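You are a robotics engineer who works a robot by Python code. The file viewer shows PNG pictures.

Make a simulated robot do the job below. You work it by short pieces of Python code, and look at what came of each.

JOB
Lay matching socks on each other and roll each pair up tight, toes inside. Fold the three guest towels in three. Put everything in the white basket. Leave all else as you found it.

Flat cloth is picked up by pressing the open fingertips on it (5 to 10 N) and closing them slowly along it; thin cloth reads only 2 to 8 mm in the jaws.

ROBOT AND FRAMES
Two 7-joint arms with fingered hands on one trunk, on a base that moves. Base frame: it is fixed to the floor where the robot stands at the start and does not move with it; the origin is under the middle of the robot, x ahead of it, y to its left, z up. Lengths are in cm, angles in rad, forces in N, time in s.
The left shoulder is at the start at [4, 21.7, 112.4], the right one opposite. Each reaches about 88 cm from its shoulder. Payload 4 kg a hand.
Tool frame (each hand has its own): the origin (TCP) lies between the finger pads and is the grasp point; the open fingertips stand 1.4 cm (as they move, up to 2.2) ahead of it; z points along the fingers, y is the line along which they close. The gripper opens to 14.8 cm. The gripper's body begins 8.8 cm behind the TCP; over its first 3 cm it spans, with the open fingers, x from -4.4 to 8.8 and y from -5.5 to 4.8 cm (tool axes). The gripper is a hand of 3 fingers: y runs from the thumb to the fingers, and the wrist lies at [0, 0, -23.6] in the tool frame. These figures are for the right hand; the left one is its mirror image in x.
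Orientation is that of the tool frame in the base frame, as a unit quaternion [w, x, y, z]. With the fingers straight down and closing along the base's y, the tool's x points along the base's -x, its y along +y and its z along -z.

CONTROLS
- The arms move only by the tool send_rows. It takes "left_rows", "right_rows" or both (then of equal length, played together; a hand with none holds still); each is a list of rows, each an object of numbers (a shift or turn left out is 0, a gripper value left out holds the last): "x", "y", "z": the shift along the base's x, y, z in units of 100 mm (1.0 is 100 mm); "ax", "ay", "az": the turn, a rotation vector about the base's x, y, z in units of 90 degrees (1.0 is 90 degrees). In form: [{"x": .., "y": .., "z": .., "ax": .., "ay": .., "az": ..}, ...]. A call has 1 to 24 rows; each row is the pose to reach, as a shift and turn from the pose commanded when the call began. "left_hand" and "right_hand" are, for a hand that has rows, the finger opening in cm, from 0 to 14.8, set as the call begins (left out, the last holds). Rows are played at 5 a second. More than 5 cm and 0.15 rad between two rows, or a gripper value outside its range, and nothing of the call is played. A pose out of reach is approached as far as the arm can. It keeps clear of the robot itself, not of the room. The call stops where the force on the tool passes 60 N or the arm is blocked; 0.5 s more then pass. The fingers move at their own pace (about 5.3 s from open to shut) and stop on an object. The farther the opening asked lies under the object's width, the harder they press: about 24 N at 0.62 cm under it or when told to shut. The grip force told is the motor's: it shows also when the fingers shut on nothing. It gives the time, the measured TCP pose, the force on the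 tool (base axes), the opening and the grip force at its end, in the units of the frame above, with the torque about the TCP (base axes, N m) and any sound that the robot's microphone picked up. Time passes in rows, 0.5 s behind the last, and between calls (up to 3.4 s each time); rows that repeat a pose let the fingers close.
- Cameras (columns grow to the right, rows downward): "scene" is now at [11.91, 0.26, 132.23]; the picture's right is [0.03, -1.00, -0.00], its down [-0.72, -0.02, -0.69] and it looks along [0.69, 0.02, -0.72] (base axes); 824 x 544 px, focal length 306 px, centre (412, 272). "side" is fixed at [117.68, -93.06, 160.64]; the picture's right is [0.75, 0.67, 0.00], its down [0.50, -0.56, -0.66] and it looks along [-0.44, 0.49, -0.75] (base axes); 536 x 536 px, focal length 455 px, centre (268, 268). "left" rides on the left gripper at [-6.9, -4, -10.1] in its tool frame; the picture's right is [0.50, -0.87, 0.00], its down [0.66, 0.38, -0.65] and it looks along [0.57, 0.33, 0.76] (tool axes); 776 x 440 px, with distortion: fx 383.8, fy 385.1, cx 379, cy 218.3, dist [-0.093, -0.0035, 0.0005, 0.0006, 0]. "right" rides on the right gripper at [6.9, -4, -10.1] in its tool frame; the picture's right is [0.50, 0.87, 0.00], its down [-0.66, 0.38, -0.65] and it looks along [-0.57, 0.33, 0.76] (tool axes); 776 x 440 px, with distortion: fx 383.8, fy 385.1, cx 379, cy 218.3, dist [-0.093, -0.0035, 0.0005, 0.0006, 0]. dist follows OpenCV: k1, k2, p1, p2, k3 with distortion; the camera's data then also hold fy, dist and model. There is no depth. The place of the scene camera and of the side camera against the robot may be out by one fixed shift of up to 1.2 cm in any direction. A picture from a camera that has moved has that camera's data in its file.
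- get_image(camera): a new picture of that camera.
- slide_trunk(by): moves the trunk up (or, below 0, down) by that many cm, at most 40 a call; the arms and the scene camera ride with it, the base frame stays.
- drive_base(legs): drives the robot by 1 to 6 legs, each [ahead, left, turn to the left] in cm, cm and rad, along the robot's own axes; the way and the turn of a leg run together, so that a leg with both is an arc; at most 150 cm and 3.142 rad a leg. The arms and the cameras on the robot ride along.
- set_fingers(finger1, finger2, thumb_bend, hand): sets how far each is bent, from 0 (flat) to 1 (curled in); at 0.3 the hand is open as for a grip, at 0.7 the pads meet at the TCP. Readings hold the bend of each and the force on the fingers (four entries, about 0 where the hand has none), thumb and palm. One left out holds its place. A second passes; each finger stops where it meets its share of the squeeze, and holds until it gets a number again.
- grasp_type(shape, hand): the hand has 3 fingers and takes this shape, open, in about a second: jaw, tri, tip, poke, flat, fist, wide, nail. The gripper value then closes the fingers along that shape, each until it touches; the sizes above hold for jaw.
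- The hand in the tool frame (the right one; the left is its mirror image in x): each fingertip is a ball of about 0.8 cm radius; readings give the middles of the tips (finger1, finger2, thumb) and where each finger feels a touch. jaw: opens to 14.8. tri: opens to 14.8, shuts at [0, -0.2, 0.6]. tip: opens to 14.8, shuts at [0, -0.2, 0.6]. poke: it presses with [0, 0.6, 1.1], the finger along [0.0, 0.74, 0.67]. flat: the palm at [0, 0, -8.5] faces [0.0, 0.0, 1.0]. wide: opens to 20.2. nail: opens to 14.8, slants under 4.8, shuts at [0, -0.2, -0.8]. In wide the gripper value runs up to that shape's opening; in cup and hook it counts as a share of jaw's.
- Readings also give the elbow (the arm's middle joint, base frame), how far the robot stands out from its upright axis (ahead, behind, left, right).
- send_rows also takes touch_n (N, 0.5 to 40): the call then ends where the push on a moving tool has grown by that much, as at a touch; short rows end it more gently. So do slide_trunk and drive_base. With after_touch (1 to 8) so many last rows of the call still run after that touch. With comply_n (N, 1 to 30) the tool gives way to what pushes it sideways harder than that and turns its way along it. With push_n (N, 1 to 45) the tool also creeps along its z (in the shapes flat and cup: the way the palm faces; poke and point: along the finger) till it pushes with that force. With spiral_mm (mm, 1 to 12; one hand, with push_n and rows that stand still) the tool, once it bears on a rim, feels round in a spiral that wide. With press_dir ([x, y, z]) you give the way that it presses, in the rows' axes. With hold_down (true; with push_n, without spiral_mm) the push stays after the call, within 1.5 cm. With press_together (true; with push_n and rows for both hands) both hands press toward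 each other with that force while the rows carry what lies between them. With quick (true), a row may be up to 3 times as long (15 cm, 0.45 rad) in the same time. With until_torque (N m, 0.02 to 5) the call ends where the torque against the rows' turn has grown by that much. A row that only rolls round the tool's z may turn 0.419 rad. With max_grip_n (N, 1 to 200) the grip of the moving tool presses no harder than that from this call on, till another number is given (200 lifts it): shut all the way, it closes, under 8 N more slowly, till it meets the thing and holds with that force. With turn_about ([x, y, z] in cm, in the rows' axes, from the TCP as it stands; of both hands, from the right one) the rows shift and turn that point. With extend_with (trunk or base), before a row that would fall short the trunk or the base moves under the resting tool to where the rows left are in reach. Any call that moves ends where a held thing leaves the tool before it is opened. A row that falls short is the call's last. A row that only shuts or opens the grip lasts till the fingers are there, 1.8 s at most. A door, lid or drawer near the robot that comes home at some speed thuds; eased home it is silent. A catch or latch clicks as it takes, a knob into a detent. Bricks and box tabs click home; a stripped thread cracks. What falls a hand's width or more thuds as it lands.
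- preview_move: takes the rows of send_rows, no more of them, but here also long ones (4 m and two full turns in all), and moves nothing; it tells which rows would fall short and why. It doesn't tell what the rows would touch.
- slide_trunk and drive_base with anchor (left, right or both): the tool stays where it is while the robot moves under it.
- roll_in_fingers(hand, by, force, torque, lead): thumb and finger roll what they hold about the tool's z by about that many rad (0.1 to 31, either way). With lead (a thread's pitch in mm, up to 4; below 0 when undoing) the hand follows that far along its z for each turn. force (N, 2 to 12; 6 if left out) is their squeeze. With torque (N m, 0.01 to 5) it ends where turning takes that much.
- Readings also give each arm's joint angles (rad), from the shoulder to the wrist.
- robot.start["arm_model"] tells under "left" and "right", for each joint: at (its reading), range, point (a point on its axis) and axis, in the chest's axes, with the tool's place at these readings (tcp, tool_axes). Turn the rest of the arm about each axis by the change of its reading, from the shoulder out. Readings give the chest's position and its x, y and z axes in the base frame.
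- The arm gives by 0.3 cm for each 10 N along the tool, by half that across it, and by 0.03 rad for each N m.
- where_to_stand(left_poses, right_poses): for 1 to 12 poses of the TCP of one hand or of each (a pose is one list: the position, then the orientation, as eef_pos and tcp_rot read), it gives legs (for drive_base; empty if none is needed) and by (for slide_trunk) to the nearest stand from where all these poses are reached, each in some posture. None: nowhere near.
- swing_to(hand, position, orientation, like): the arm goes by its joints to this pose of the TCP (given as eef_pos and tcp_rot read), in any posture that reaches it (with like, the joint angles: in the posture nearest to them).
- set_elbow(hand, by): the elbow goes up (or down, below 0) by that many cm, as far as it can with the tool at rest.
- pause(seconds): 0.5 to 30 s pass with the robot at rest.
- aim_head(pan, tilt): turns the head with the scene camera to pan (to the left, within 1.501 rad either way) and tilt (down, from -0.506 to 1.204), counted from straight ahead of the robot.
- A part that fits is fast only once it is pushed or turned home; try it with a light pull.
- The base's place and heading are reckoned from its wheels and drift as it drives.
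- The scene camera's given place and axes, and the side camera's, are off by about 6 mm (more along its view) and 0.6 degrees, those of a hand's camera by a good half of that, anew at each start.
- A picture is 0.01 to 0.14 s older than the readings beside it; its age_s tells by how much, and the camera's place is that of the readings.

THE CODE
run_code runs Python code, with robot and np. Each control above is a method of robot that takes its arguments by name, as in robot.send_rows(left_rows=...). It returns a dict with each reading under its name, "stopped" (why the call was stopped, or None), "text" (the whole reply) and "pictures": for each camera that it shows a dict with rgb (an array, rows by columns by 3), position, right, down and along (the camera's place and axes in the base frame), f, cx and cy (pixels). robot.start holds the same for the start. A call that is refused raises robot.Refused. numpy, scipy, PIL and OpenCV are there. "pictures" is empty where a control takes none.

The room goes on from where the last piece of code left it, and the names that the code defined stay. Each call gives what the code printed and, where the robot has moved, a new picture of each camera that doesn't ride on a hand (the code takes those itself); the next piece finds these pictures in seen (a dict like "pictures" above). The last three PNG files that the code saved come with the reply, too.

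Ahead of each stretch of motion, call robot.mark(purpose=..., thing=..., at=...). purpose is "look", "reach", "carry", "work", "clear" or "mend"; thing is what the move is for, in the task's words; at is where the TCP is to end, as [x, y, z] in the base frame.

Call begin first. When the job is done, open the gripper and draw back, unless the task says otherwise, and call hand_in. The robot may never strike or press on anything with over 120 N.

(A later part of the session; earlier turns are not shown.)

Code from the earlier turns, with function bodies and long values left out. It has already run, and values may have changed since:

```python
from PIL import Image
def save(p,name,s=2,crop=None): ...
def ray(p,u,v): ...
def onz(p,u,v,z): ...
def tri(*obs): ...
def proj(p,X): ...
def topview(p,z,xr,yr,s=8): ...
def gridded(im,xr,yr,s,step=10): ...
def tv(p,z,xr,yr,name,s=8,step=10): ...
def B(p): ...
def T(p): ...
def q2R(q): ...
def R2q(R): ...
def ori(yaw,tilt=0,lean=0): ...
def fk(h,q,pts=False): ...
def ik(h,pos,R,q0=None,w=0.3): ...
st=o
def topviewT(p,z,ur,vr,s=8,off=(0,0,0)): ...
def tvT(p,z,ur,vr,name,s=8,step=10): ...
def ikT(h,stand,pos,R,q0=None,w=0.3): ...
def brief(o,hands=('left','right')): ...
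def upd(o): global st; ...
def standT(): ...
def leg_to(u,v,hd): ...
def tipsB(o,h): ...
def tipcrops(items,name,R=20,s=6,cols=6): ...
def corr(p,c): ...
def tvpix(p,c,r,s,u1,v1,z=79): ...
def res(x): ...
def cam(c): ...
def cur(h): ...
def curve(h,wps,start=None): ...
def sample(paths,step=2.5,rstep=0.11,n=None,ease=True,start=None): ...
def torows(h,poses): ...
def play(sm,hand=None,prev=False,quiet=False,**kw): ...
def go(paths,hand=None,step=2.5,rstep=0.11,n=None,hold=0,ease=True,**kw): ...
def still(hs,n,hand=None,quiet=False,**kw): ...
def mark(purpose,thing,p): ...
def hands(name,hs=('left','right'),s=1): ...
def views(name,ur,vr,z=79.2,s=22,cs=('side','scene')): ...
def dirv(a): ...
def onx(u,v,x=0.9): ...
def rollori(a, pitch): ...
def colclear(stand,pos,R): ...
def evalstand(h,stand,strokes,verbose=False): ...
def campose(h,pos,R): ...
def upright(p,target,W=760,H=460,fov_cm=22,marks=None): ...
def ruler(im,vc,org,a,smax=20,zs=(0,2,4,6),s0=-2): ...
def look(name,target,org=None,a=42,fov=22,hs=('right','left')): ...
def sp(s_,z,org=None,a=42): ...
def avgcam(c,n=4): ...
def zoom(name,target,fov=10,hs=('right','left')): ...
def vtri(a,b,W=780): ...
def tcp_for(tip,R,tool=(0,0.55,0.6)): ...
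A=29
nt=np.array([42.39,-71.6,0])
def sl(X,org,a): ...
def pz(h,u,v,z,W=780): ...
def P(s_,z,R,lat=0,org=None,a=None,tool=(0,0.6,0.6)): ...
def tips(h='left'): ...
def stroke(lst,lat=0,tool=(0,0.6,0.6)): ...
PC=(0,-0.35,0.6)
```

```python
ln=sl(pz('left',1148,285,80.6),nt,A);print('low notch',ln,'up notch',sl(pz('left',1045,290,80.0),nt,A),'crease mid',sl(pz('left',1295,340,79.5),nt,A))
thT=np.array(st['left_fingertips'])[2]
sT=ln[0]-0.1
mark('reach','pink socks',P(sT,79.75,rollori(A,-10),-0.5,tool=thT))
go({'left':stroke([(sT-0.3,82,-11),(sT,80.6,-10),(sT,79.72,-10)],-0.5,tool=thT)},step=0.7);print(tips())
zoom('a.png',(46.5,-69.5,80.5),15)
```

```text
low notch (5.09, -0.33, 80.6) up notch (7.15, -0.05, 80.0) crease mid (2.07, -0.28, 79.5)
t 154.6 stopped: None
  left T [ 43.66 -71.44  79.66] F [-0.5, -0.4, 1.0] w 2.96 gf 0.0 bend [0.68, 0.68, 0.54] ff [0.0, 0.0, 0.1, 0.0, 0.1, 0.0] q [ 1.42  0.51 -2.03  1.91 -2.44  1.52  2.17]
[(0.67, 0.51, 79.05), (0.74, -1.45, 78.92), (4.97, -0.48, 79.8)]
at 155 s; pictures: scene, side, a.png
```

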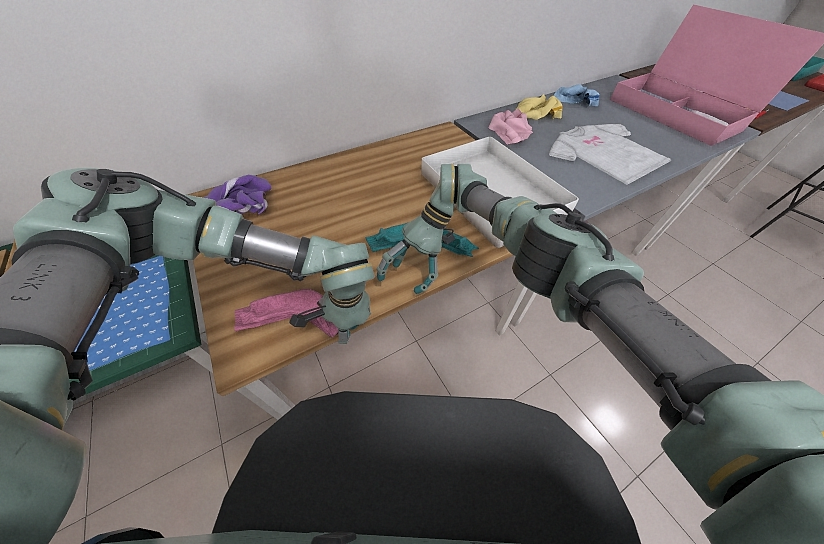

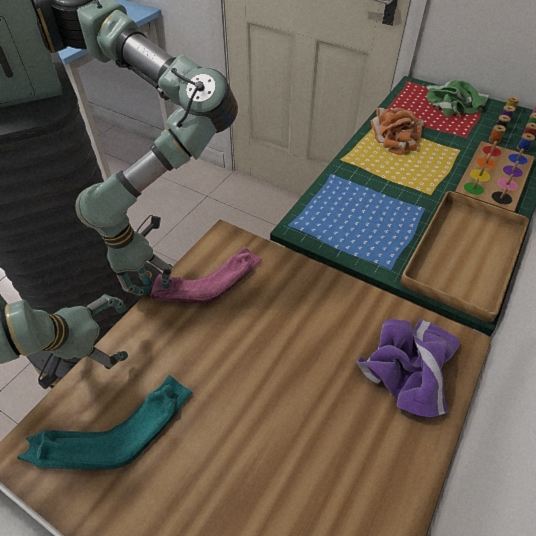

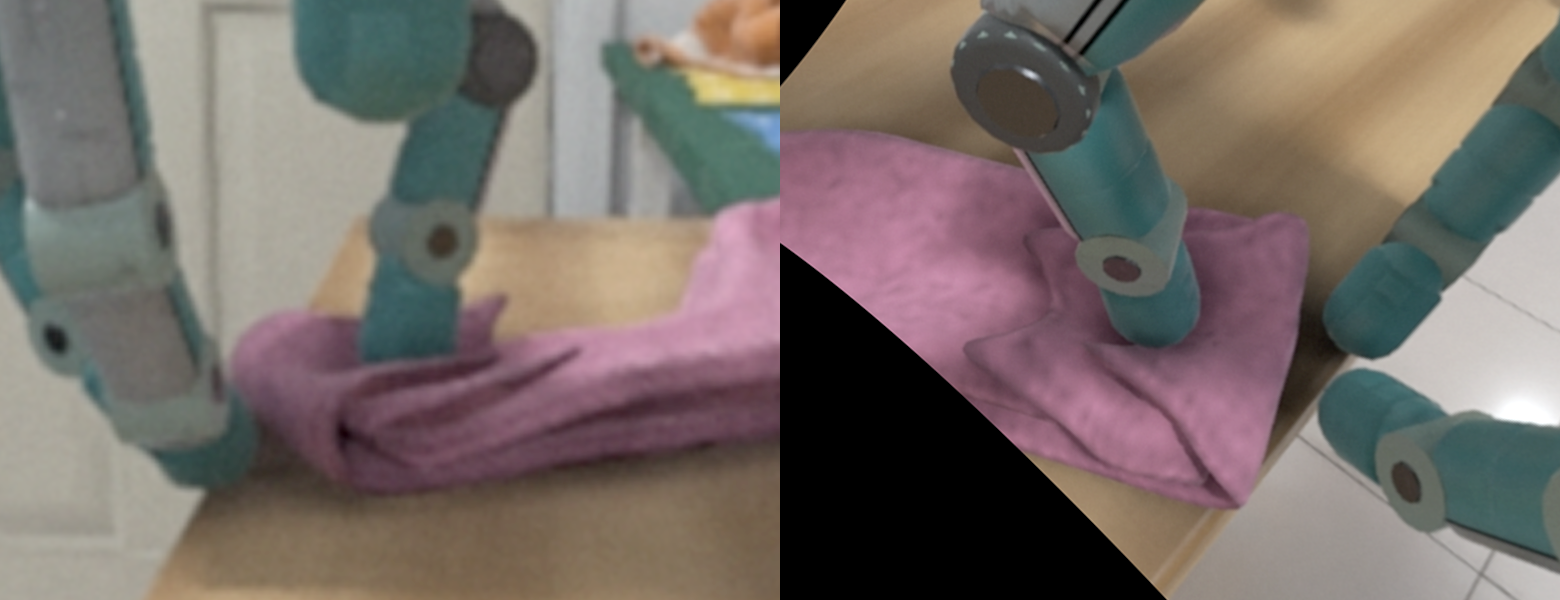

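```python
pits=[-10.5,-11,-12,-13,-12,-7,0,8,16,24,32,40,47,52]
sm=[];r0=-thT[1]
for k,pt in enumerate(pits):
    r_=max(1.25,r0-0.28*(k+1));R=rollori(A,pt)
    sm.append((P(sT+0.02*k,79.72+max(0,k-7)*0.06,R,-0.5,tool=(0,-r_,0.6)),R))
mark('work','pink socks',sm[-1][0])
play({'left':sm},hand={'left':0.9});print(tips())
zoom('a.png',(47,-69.3,80.5),15)
```

```text
t 158.1 stopped: None
  left T [ 47.04 -69.63  81.4 ] F [0.3, -0.5, -1.2] w 0.92 gf 4.2 bend [0.71, 0.71, 0.65] ff [0.0, 0.0, 0.1, 0.0, 0.0, 0.0] q [ 1.12  0.74 -1.64  1.12 -1.24  1.57  0.69]
[(4.43, -0.0, 81.3), (4.45, -1.1, 81.22), (5.57, -0.56, 79.96)]
at 158 s; pictures: scene, side, a.png
```

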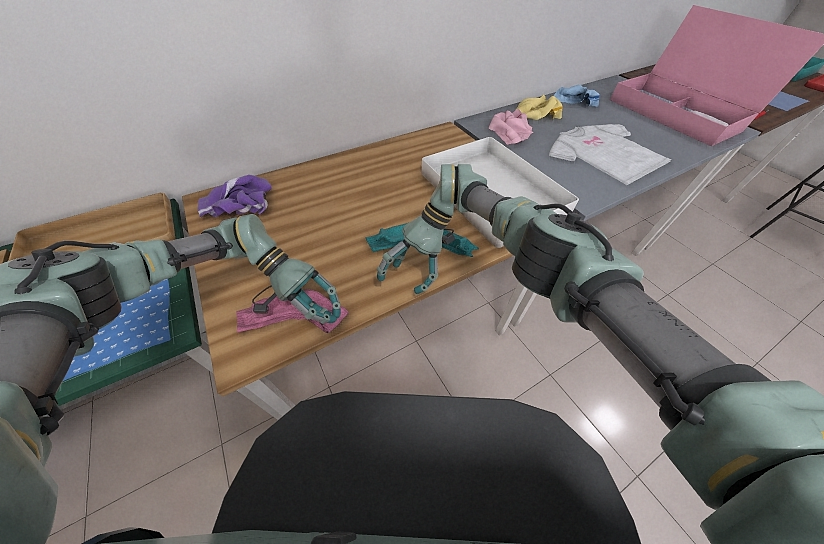

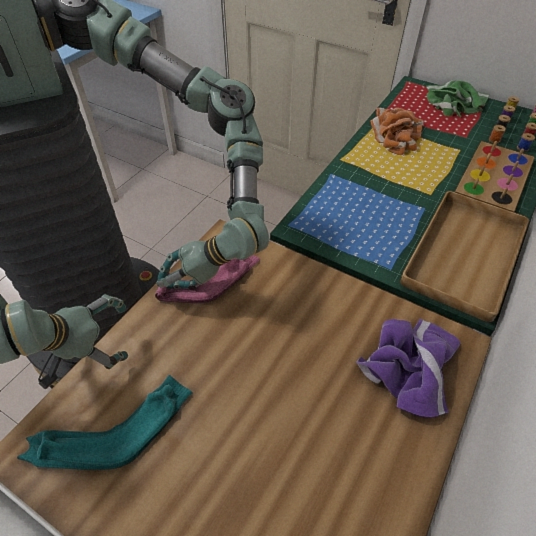

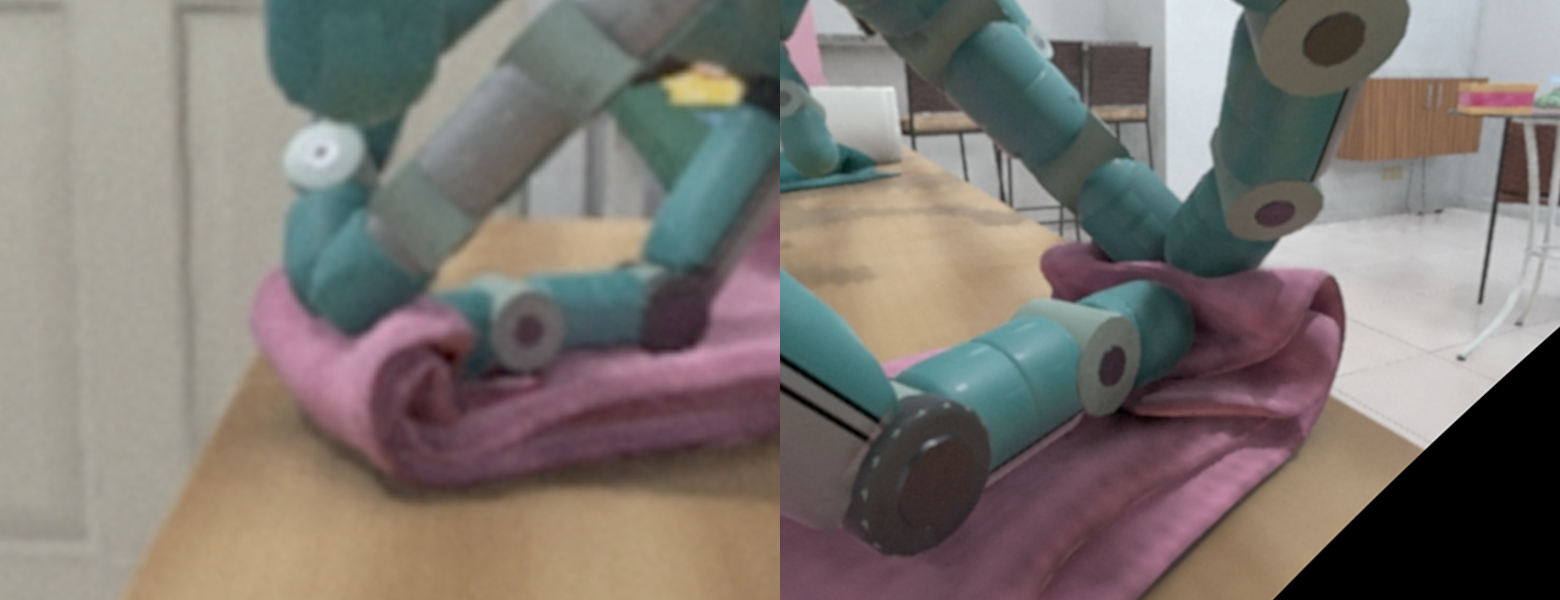

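```python
tp=np.array(st['left_fingertips']);PC=(tp[:2].mean(0)+tp[2])/2;print(PC)
mark('work','pink socks',P(8.3,84.3,rollori(A,58),-0.5,tool=PC))
go({'left':stroke([(5.6,82.2,54),(6.8,83.7,57),(8.3,84.3,58)],-0.5,tool=PC)},step=0.8);print(tips())
zoom('a.png',(48.5,-68.5,81.5),15)
```

```text
[ 0.015  -0.6125  0.5   ]
t 160.8 stopped: None
  left T [ 49.99 -67.95  85.01] F [0.7, -0.5, -1.5] w 0.75 gf 1.0 bend [0.7, 0.7, 0.65] ff [0.0, 0.0, 0.1, 0.0, 0.0, 0.0] q [ 1.17  0.72 -1.66  0.93 -1.23  1.84  0.47]
[(7.73, 0.21, 84.97), (7.68, -1.09, 84.94), (8.84, -0.5, 83.26)]
at 161 s; pictures: scene, side, a.png
```

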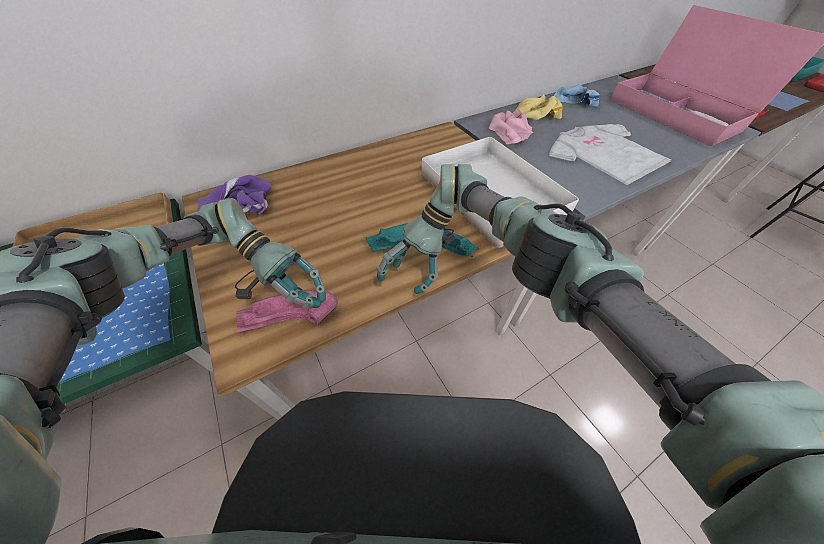

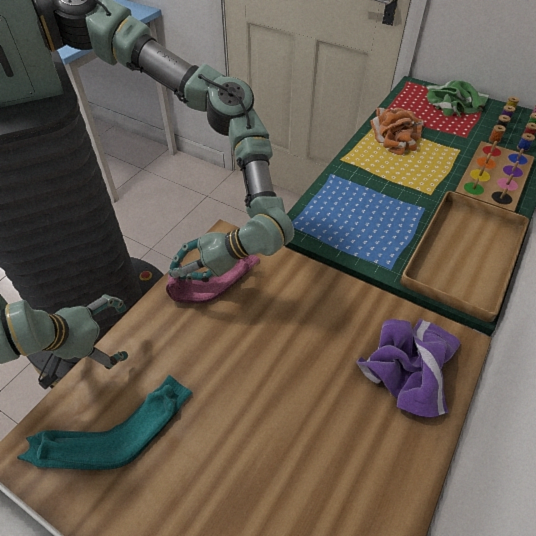

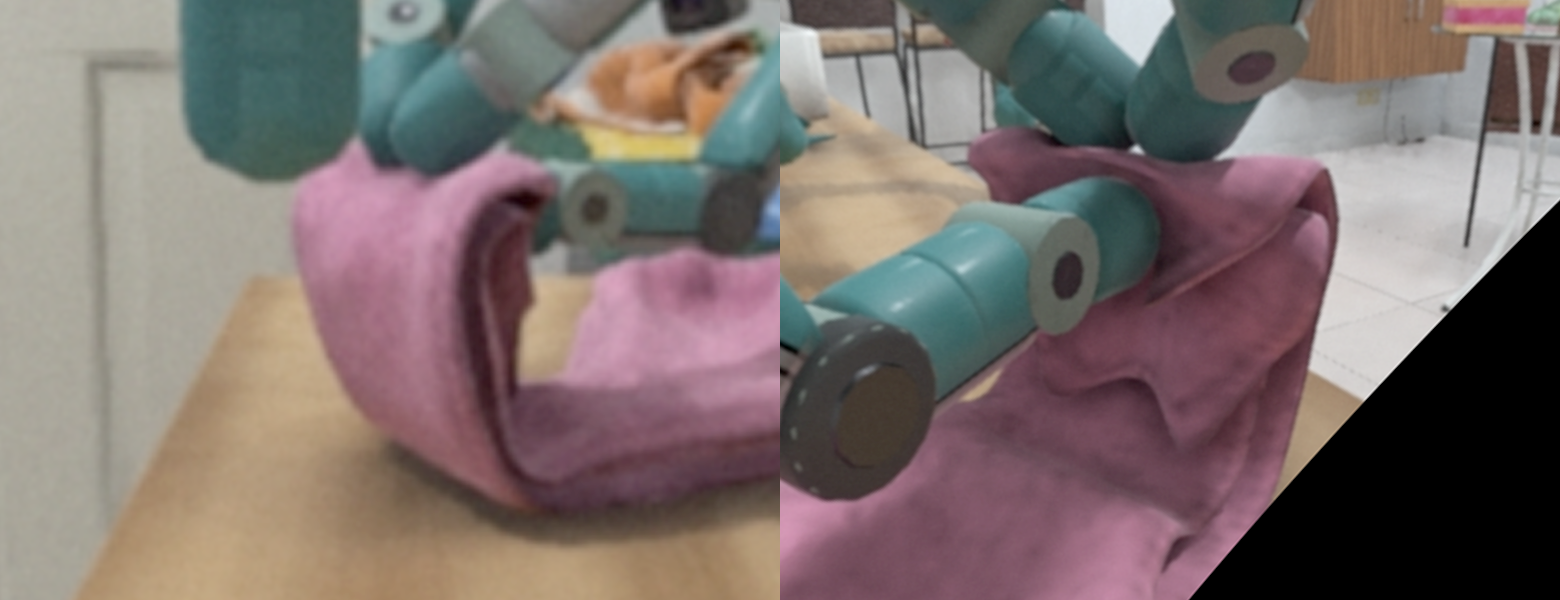

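```python
mark('work','pink socks',P(9.4,81.3,rollori(A,52),-0.5,tool=PC))
go({'left':stroke([(9.7,83.5,58),(10.5,82.3,56),(10.2,81.6,54),(9.3,81.3,52)],-0.5,tool=PC)},step=0.7,hand={'left':0.3});print(tips())
zoom('a.png',(49,-68.3,81),15)
```

```text
t 163.3 stopped: None
  left T [ 50.69 -67.52  82.19] F [0.5, -0.2, -0.8] w 0.61 gf 11.6 bend [0.71, 0.71, 0.65] ff [0.1, 0.0, 0.1, 0.1, 0.0, 0.0] q [ 1.16  0.71 -1.67  0.93 -1.27  1.75  0.5 ]
[(8.72, 0.07, 82.03), (8.71, -1.0, 81.96), (9.83, -0.47, 80.7)]
at 163 s; pictures: scene, side, a.png
```

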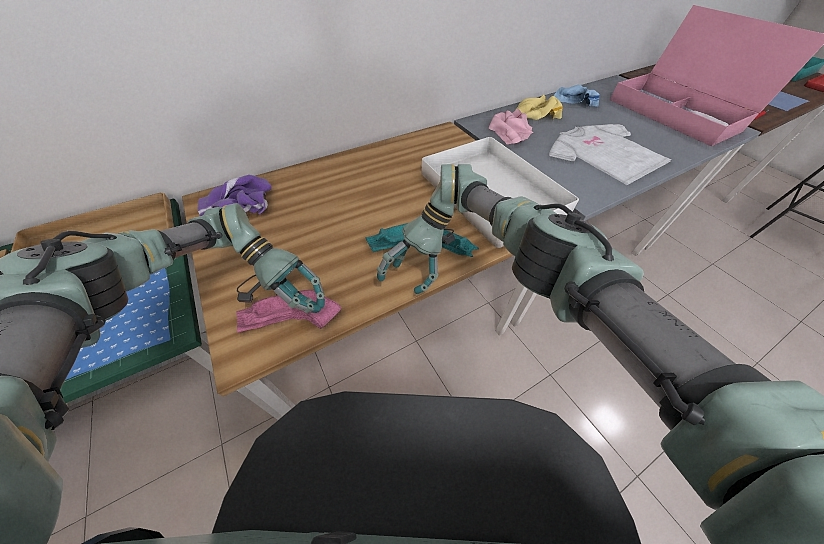

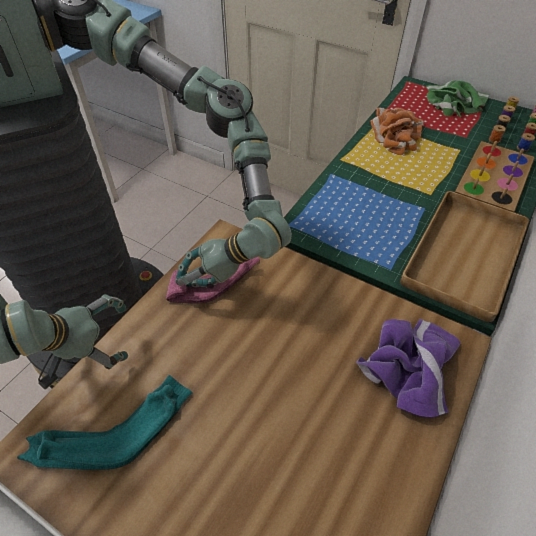

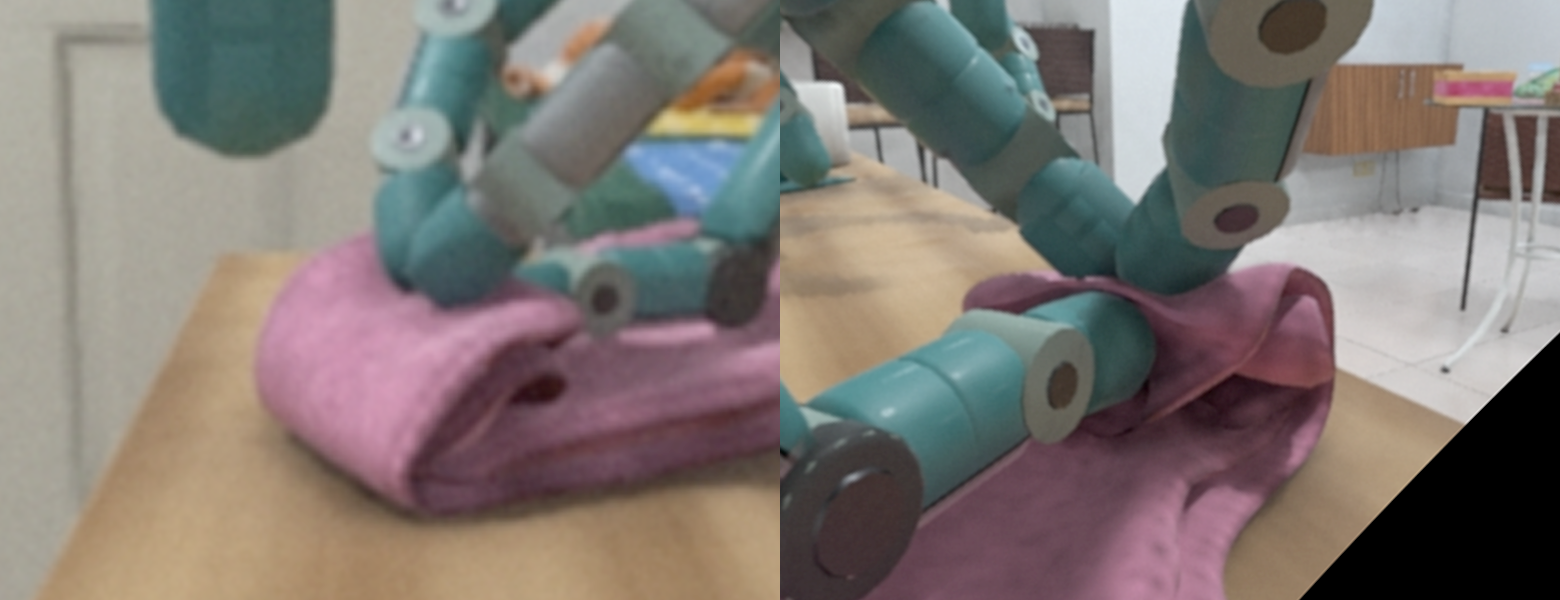

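```python
mark('work','pink socks',P(7.2,80.8,rollori(A,0),-0.5))
go({'left':stroke([(8.2,81.35,50)],-0.5,tool=PC)},step=0.4,ease=False,quiet=True)
upd(robot.set_fingers(hand='left',finger1=0.68,finger2=0.68,thumb_bend=0.605));print(tips())
go({'left':stroke([(7.7,82.1,40),(7.7,81.8,20),(7.7,81.0,0),(7.7,80.4,-15)],-0.5)},step=0.8,rstep=0.12);print(tips())
zoom('a.png',(48.5,-68.5,80.5),15)
```

```text
[(7.3, 0.59, 82.25), (7.3, -1.45, 82.21), (9.36, -0.39, 79.77)]
t 166.9 stopped: stopped in row 6 (left hand): the held thing left the tool; the commanded pose is now the measured one
  left T [ 49.99 -67.92  82.06] F [0.2, -0.5, -0.6] w 1.84 gf 0.0 bend [0.68, 0.68, 0.6] ff [0.0, 0.1, 0.1, 0.0, 0.0, 0.1] q [ 1.38  0.81 -1.84  1.61 -1.78  1.28  1.44]
[(7.64, 0.55, 81.64), (7.66, -1.49, 81.62), (10.72, -0.45, 80.7)]
at 167 s; pictures: scene, side, a.png
```

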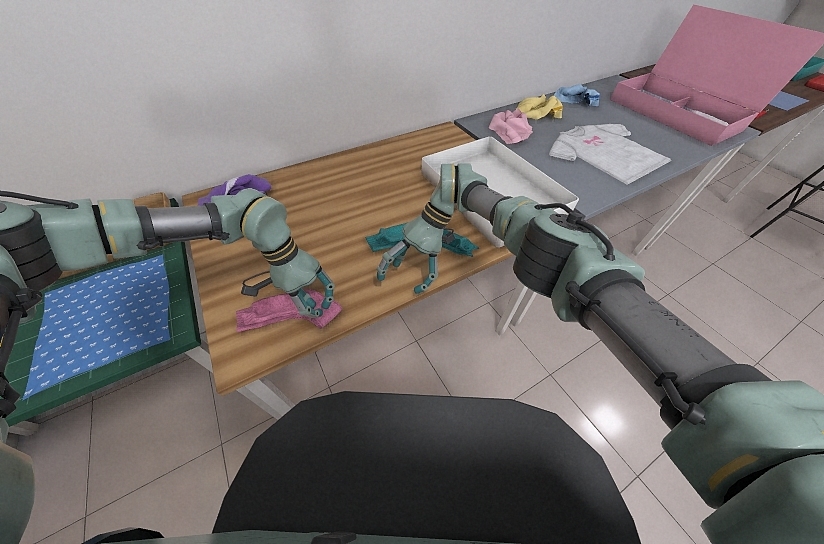

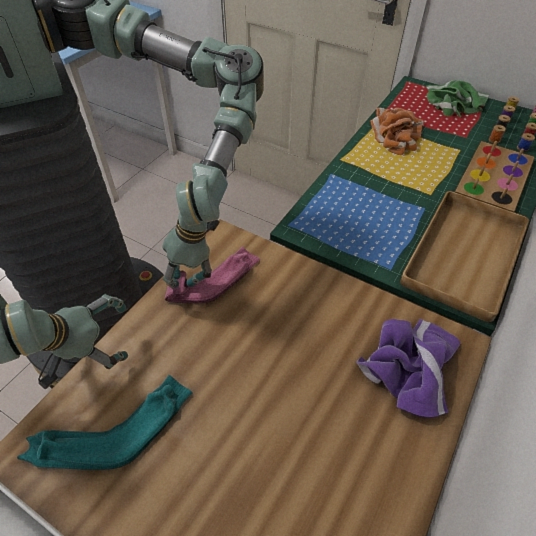

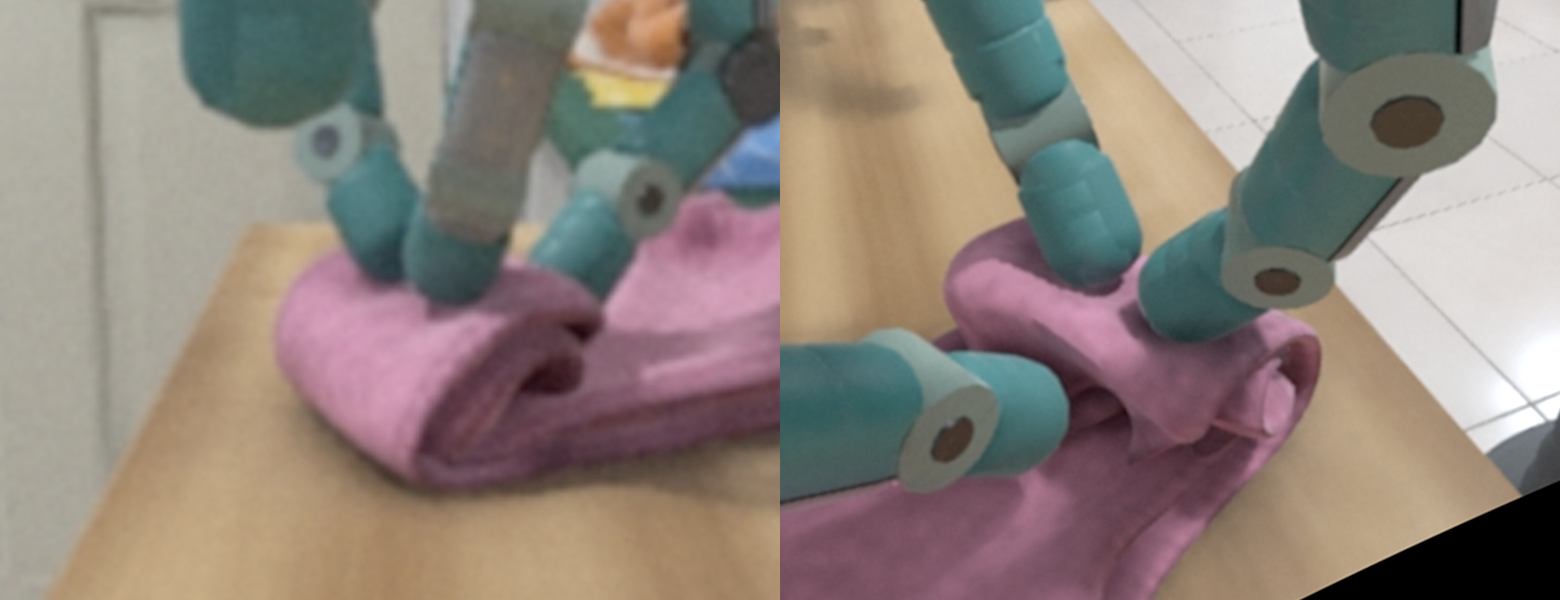

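```python
go({'left':stroke([(8.2,81.2,0),(8.5,80.3,-18)],-0.5)},step=0.6,rstep=0.12,quiet=True)
mark('reach','pink socks',P(2,82,rollori(A,-45),-0.5))
upd(robot.set_fingers(hand='left',thumb_bend=0.45))
go({'left':stroke([(8.3,82.3,-22),(6,84,-33),(2.2,83,-42)],-0.5)},step=1.4,rstep=0.12);print(tips())
zoom('a.png',(48.5,-68.5,80.5),15)
views('b.png',(40,68),(-79,-46),z=79.5)
```

```text
t 173.1 stopped: None
  left T [ 44.59 -70.96  83.8 ] F [-0.1, -0.3, 0.8] w 4.59 gf 0.0 bend [0.68, 0.68, 0.45] ff [0.0, 0.1, 0.0, 0.0, 0.0, 0.0] q [ 1.56  0.14 -2.3   1.93 -2.66  2.    2.37]
[(2.19, 0.51, 82.9), (2.23, -1.53, 82.91), (6.6, -0.51, 87.01)]
at 173 s; pictures: scene, side, a.png, b.png
```

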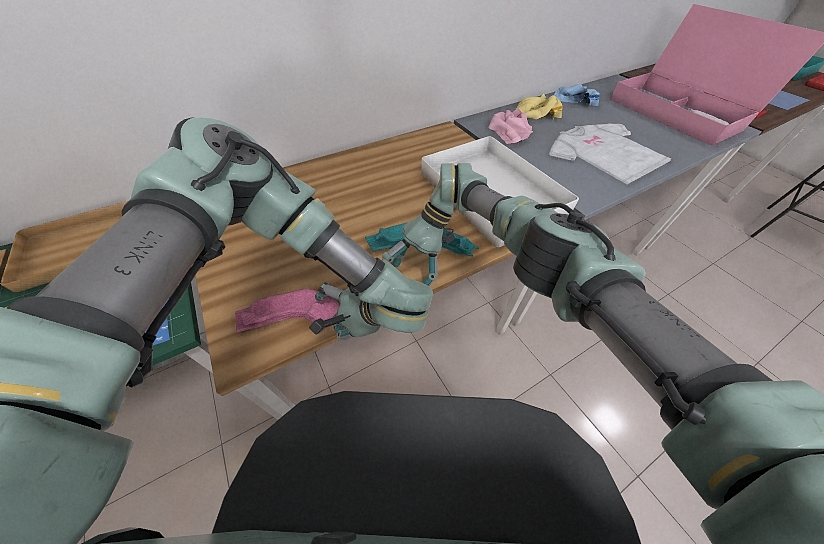

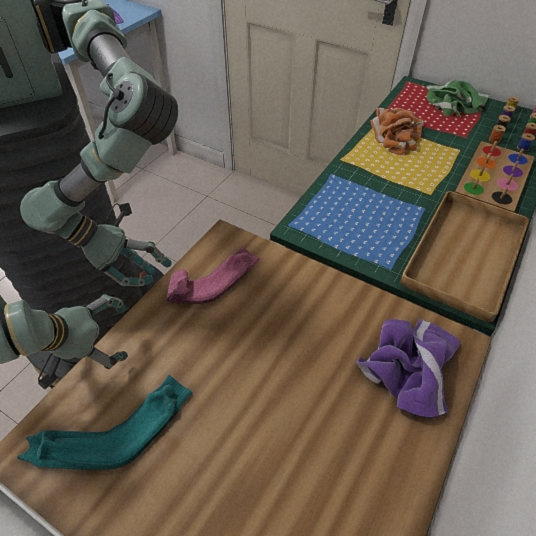

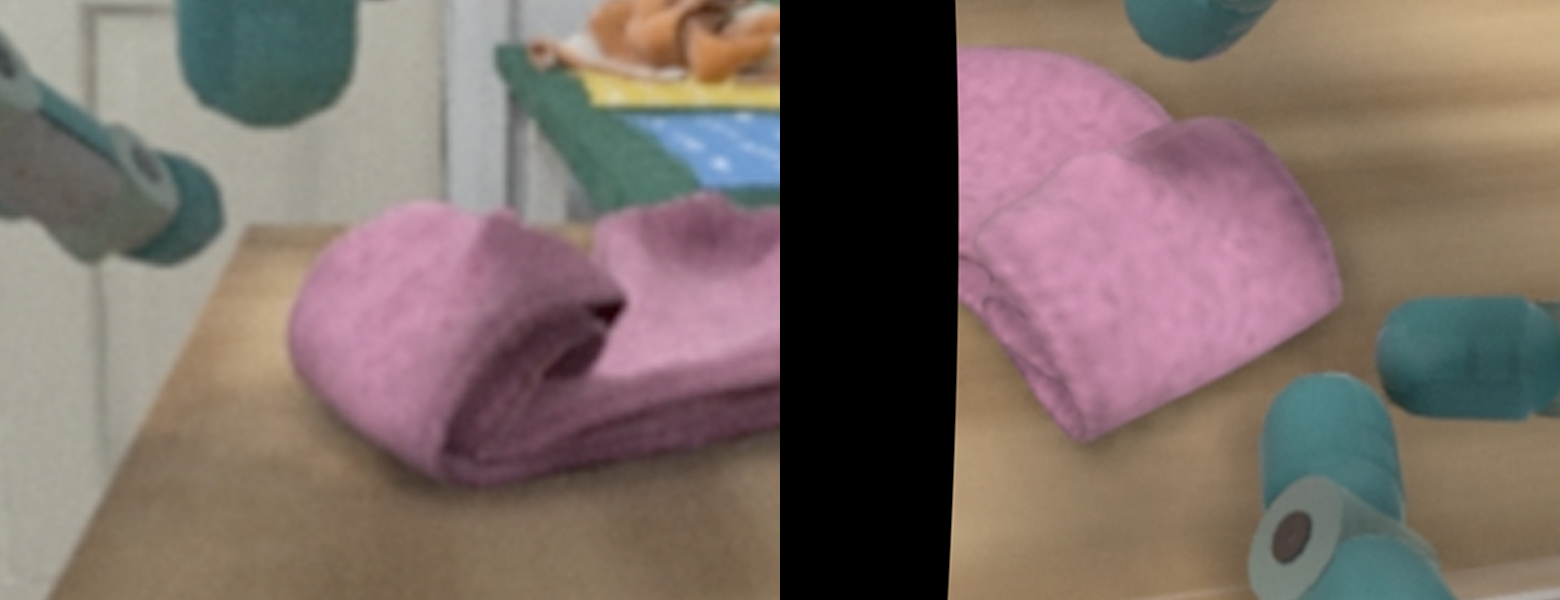

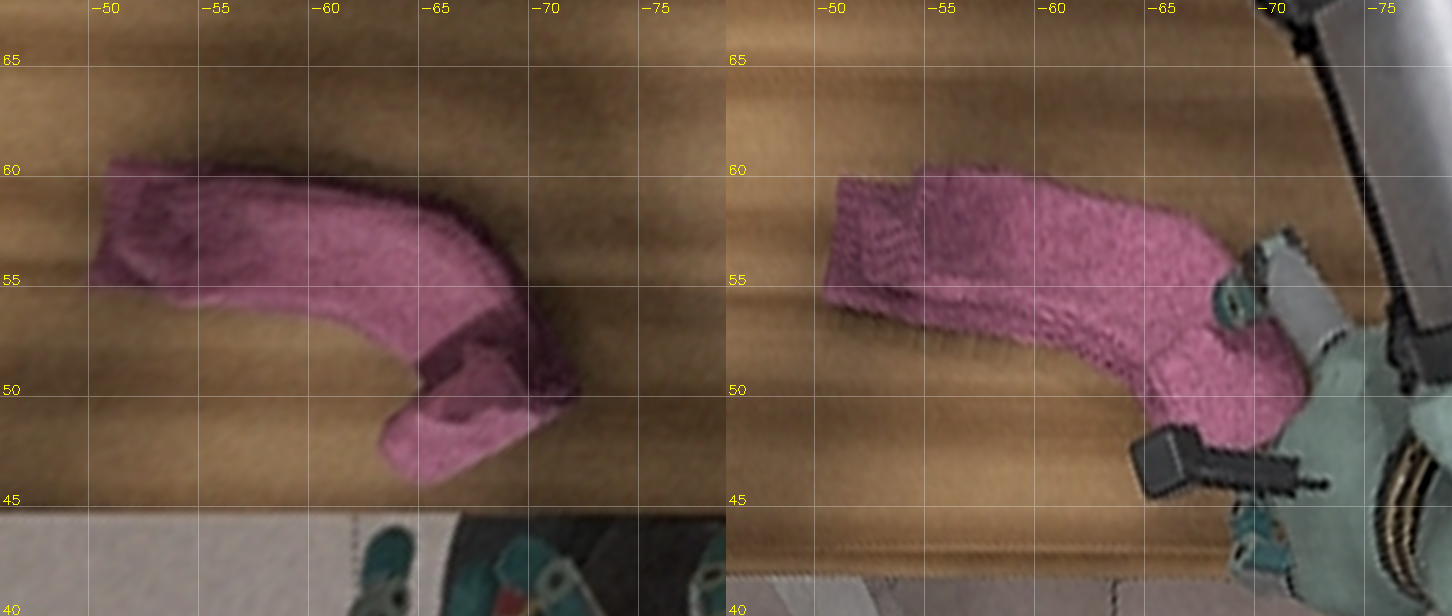

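```python
for n,a,b in [('base R',(440,465),(1343,300)),('base L',(290,335),(1085,440)),('top R',(626,302),(1215,120))]:
    X,e=vtri(a,b);print(n,X,e,sl(X,nt,A))
```

```text
base R [ 49.41 -72.5   78.52] [0.07, 0.07] (5.7, -4.19, 78.52)
base L [ 46.41 -66.58  79.33] [0.04, 0.04] (5.95, 2.44, 79.33)
top R [ 52.87 -70.16  80.92] [0.12, 0.12] (9.86, -3.82, 80.92)
at 173 s; pictures: none, as the robot has not moved
```

```python
upd(robot.set_fingers(hand='left',thumb_bend=0.52));thT=np.array(st['left_fingertips'])[2];print(thT)
LAT=-0.85
mark('reach','pink socks',P(8.9,80.1,rollori(A,-14),LAT,tool=thT))
go({'left':stroke([(5.8,84.2,-28),(7.7,82.6,-20),(8.8,81.2,-16),(8.9,80.12,-14)],LAT,tool=thT)},step=0.8);print(tips())
zoom('a.png',(48.5,-68.5,80.5),15)
```

```text
[ 0.01 -4.11  0.59]
t 176.4 stopped: None
  left T [ 46.99 -70.05  79.76] F [-0.2, -0.3, 2.3] w 3.33 gf 0.1 bend [0.68, 0.68, 0.52] ff [0.0, 0.1, 0.0, 0.1, 0.0, 0.0] q [ 1.44  0.54 -2.05  1.87 -2.47  1.54  2.11]
[(4.3, 0.15, 79.0), (4.33, -1.89, 78.98), (8.9, -0.88, 80.16)]
at 176 s; pictures: scene, side, a.png
```

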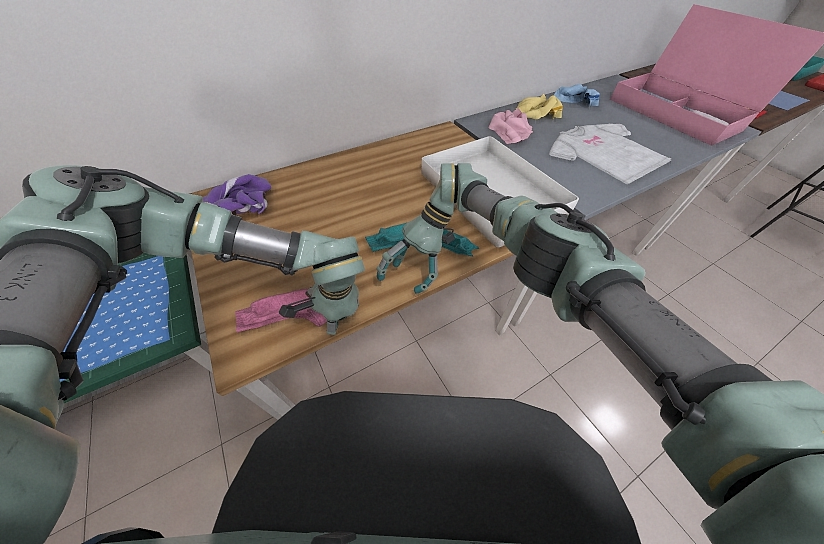

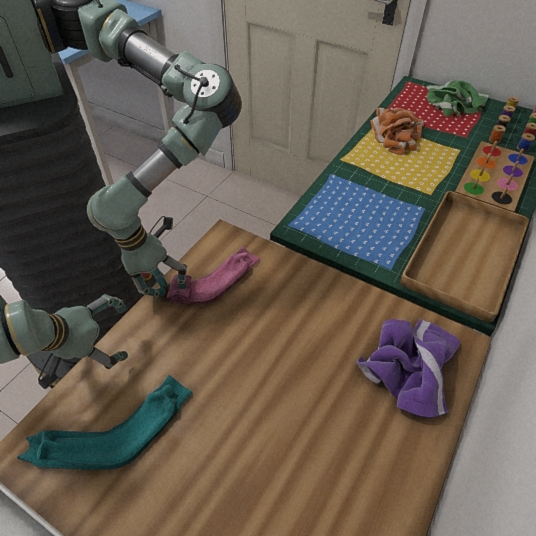

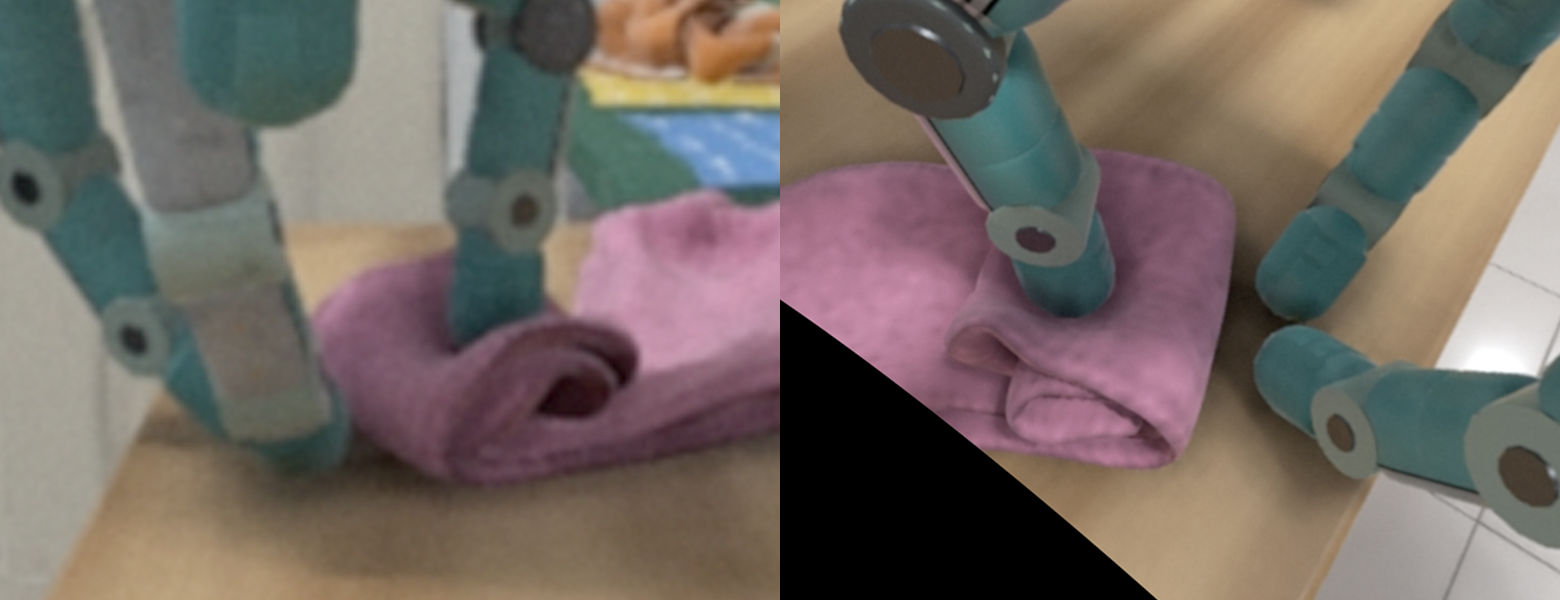

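```python
pits=[-14.5,-15.5,-17,-18,-19,-18,-13,-6,2,10,18,26,33]
sm=[];r0=4.11
for k,pt in enumerate(pits):
    r_=max(1.7,r0-0.28*(k+1));R=rollori(A,pt)
    sm.append((P(8.9+0.03*k,80.12+max(0,k-7)*0.12,R,LAT,tool=(0,-r_,0.6)),R))
mark('work','pink socks',sm[-1][0])
play({'left':sm},hand={'left':0.3},max_grip_n=9);print(tips())
zoom('a.png',(50,-68,81),15)
```

```text
t 179.5 stopped: None
  left T [ 49.98 -68.4   82.11] F [0.2, -0.5, -1.2] w 0.51 gf 8.6 bend [0.71, 0.71, 0.67] ff [0.1, 0.0, 0.0, 0.0, 0.0, 0.0] q [ 1.27  0.8  -1.72  1.37 -1.49  1.38  1.04]
[(7.52, -0.34, 81.9), (7.59, -1.44, 81.9), (8.97, -0.89, 80.95)]
at 180 s; pictures: scene, side, a.png
```

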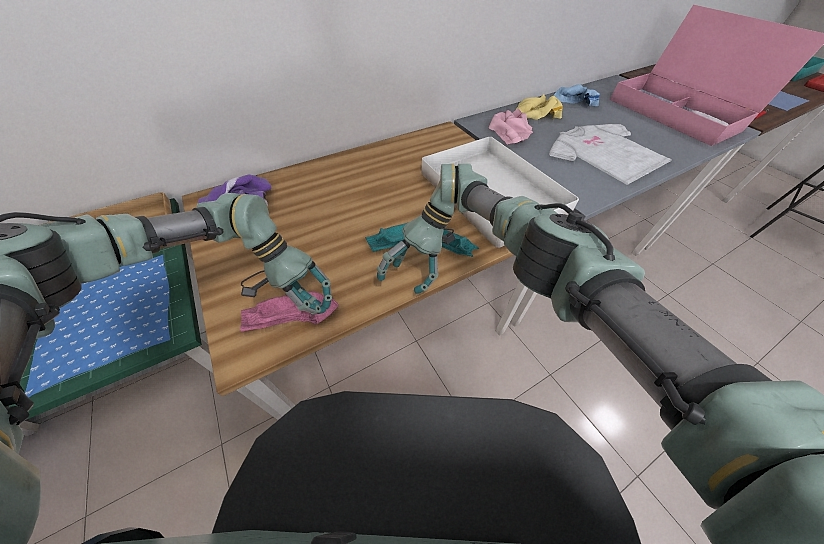

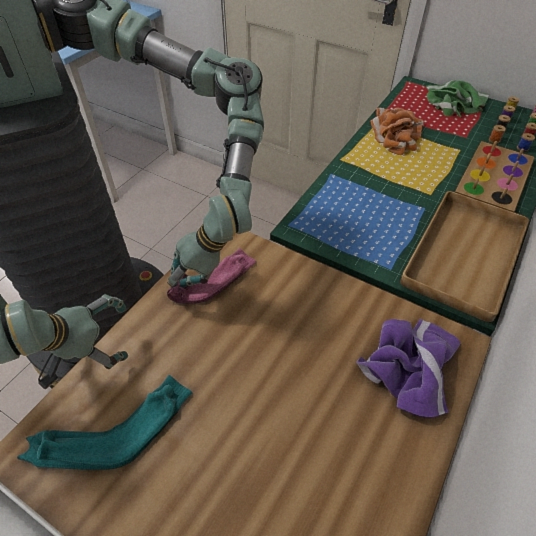

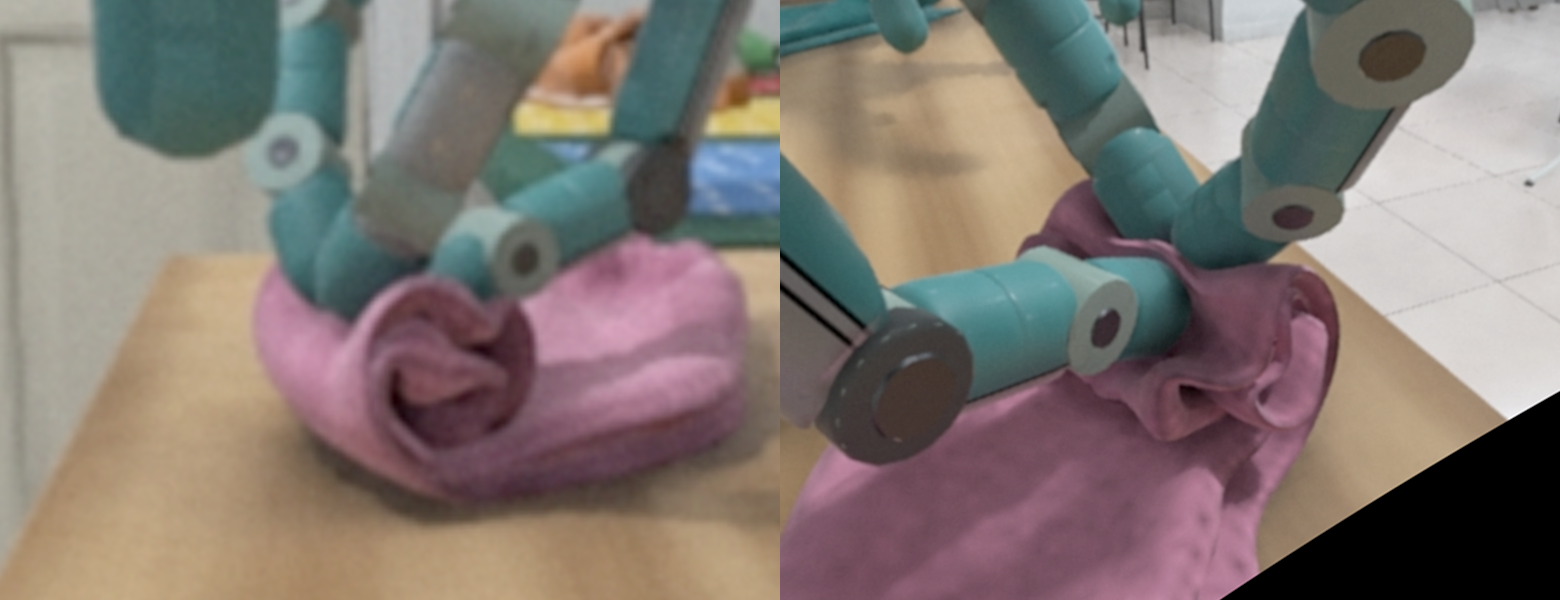

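```python
L=cam('left')
a=tvT(cam('side'),79.0,(42,66),(-76,-48),None,26,2);b=tvT(cam('scene'),79.0,(42,66),(-76,-48),None,26,2)
Image.fromarray(np.hstack([a,b])).save('a.png')
```

```text
at 180 s; pictures: a.png
```

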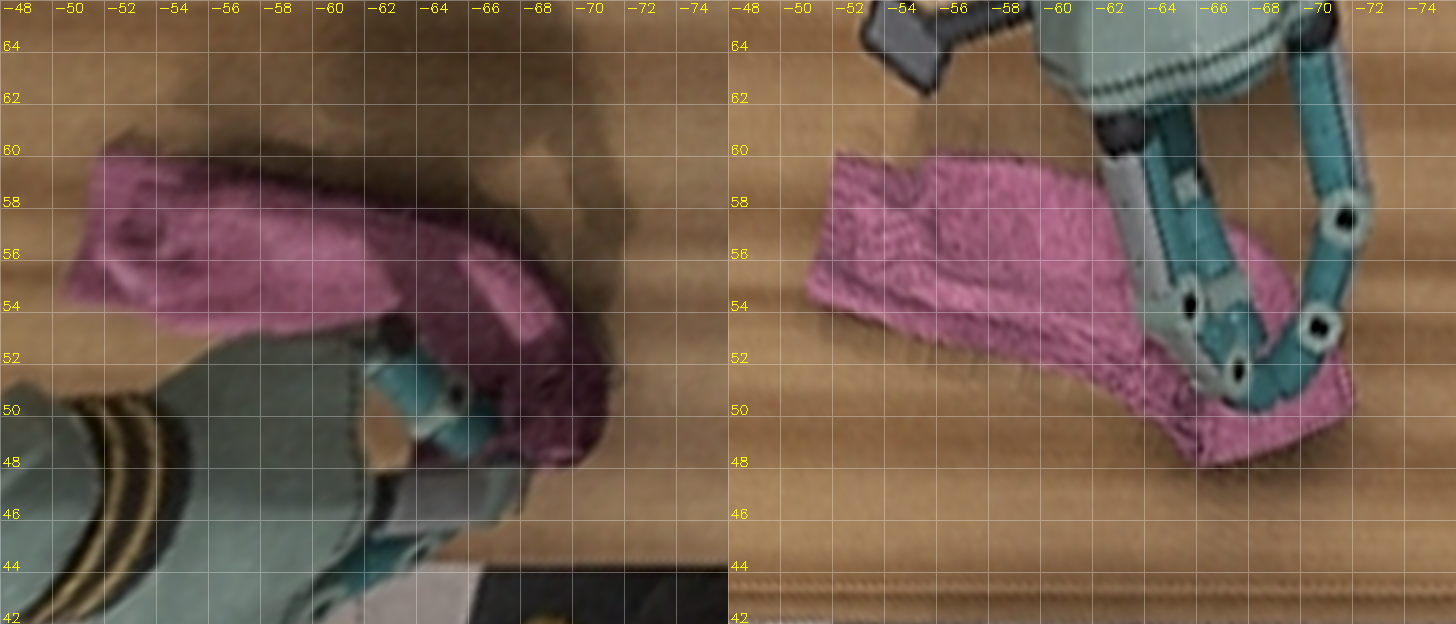

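```python
def W(u,v,z,a,pt,tool=None):
    R=rollori(a,pt);return (tcp_for((u,v,z),R,PC if tool is None else tool),R)
tp=np.array(st['left_fingertips']);PC=(tp[:2].mean(0)+tp[2])/2
wps=[W(50.8,-68.0,82.7,33,42),W(52.2,-67.0,83.5,42,52),W(53.6,-65.2,83.1,53,56),W(54.3,-63.8,82.0,60,55)]
mark('work','pink socks',wps[-1][0])
go({'left':wps},step=0.8,rstep=0.1)
zoom('a.png',(53,-65.5,81),15)
a=tvT(cam('side'),80.0,(42,66),(-76,-48),None,26,2);b=tvT(cam('scene'),80.0,(42,66),(-76,-48),None,26,2)
Image.fromarray(np.hstack([a,b])).save('b.png')
```

```text
t 183.2 stopped: None
  left T [ 54.37 -63.61  82.68] F [0.1, -0.5, -0.6] w 0.51 gf 8.1 bend [0.71, 0.71, 0.67] ff [0.0, 0.1, 0.0, 0.0, 0.0, 0.1] q [ 0.98  1.   -1.46  1.21 -1.    1.28  0.94]
at 184 s; pictures: scene, side, a.png, b.png
```

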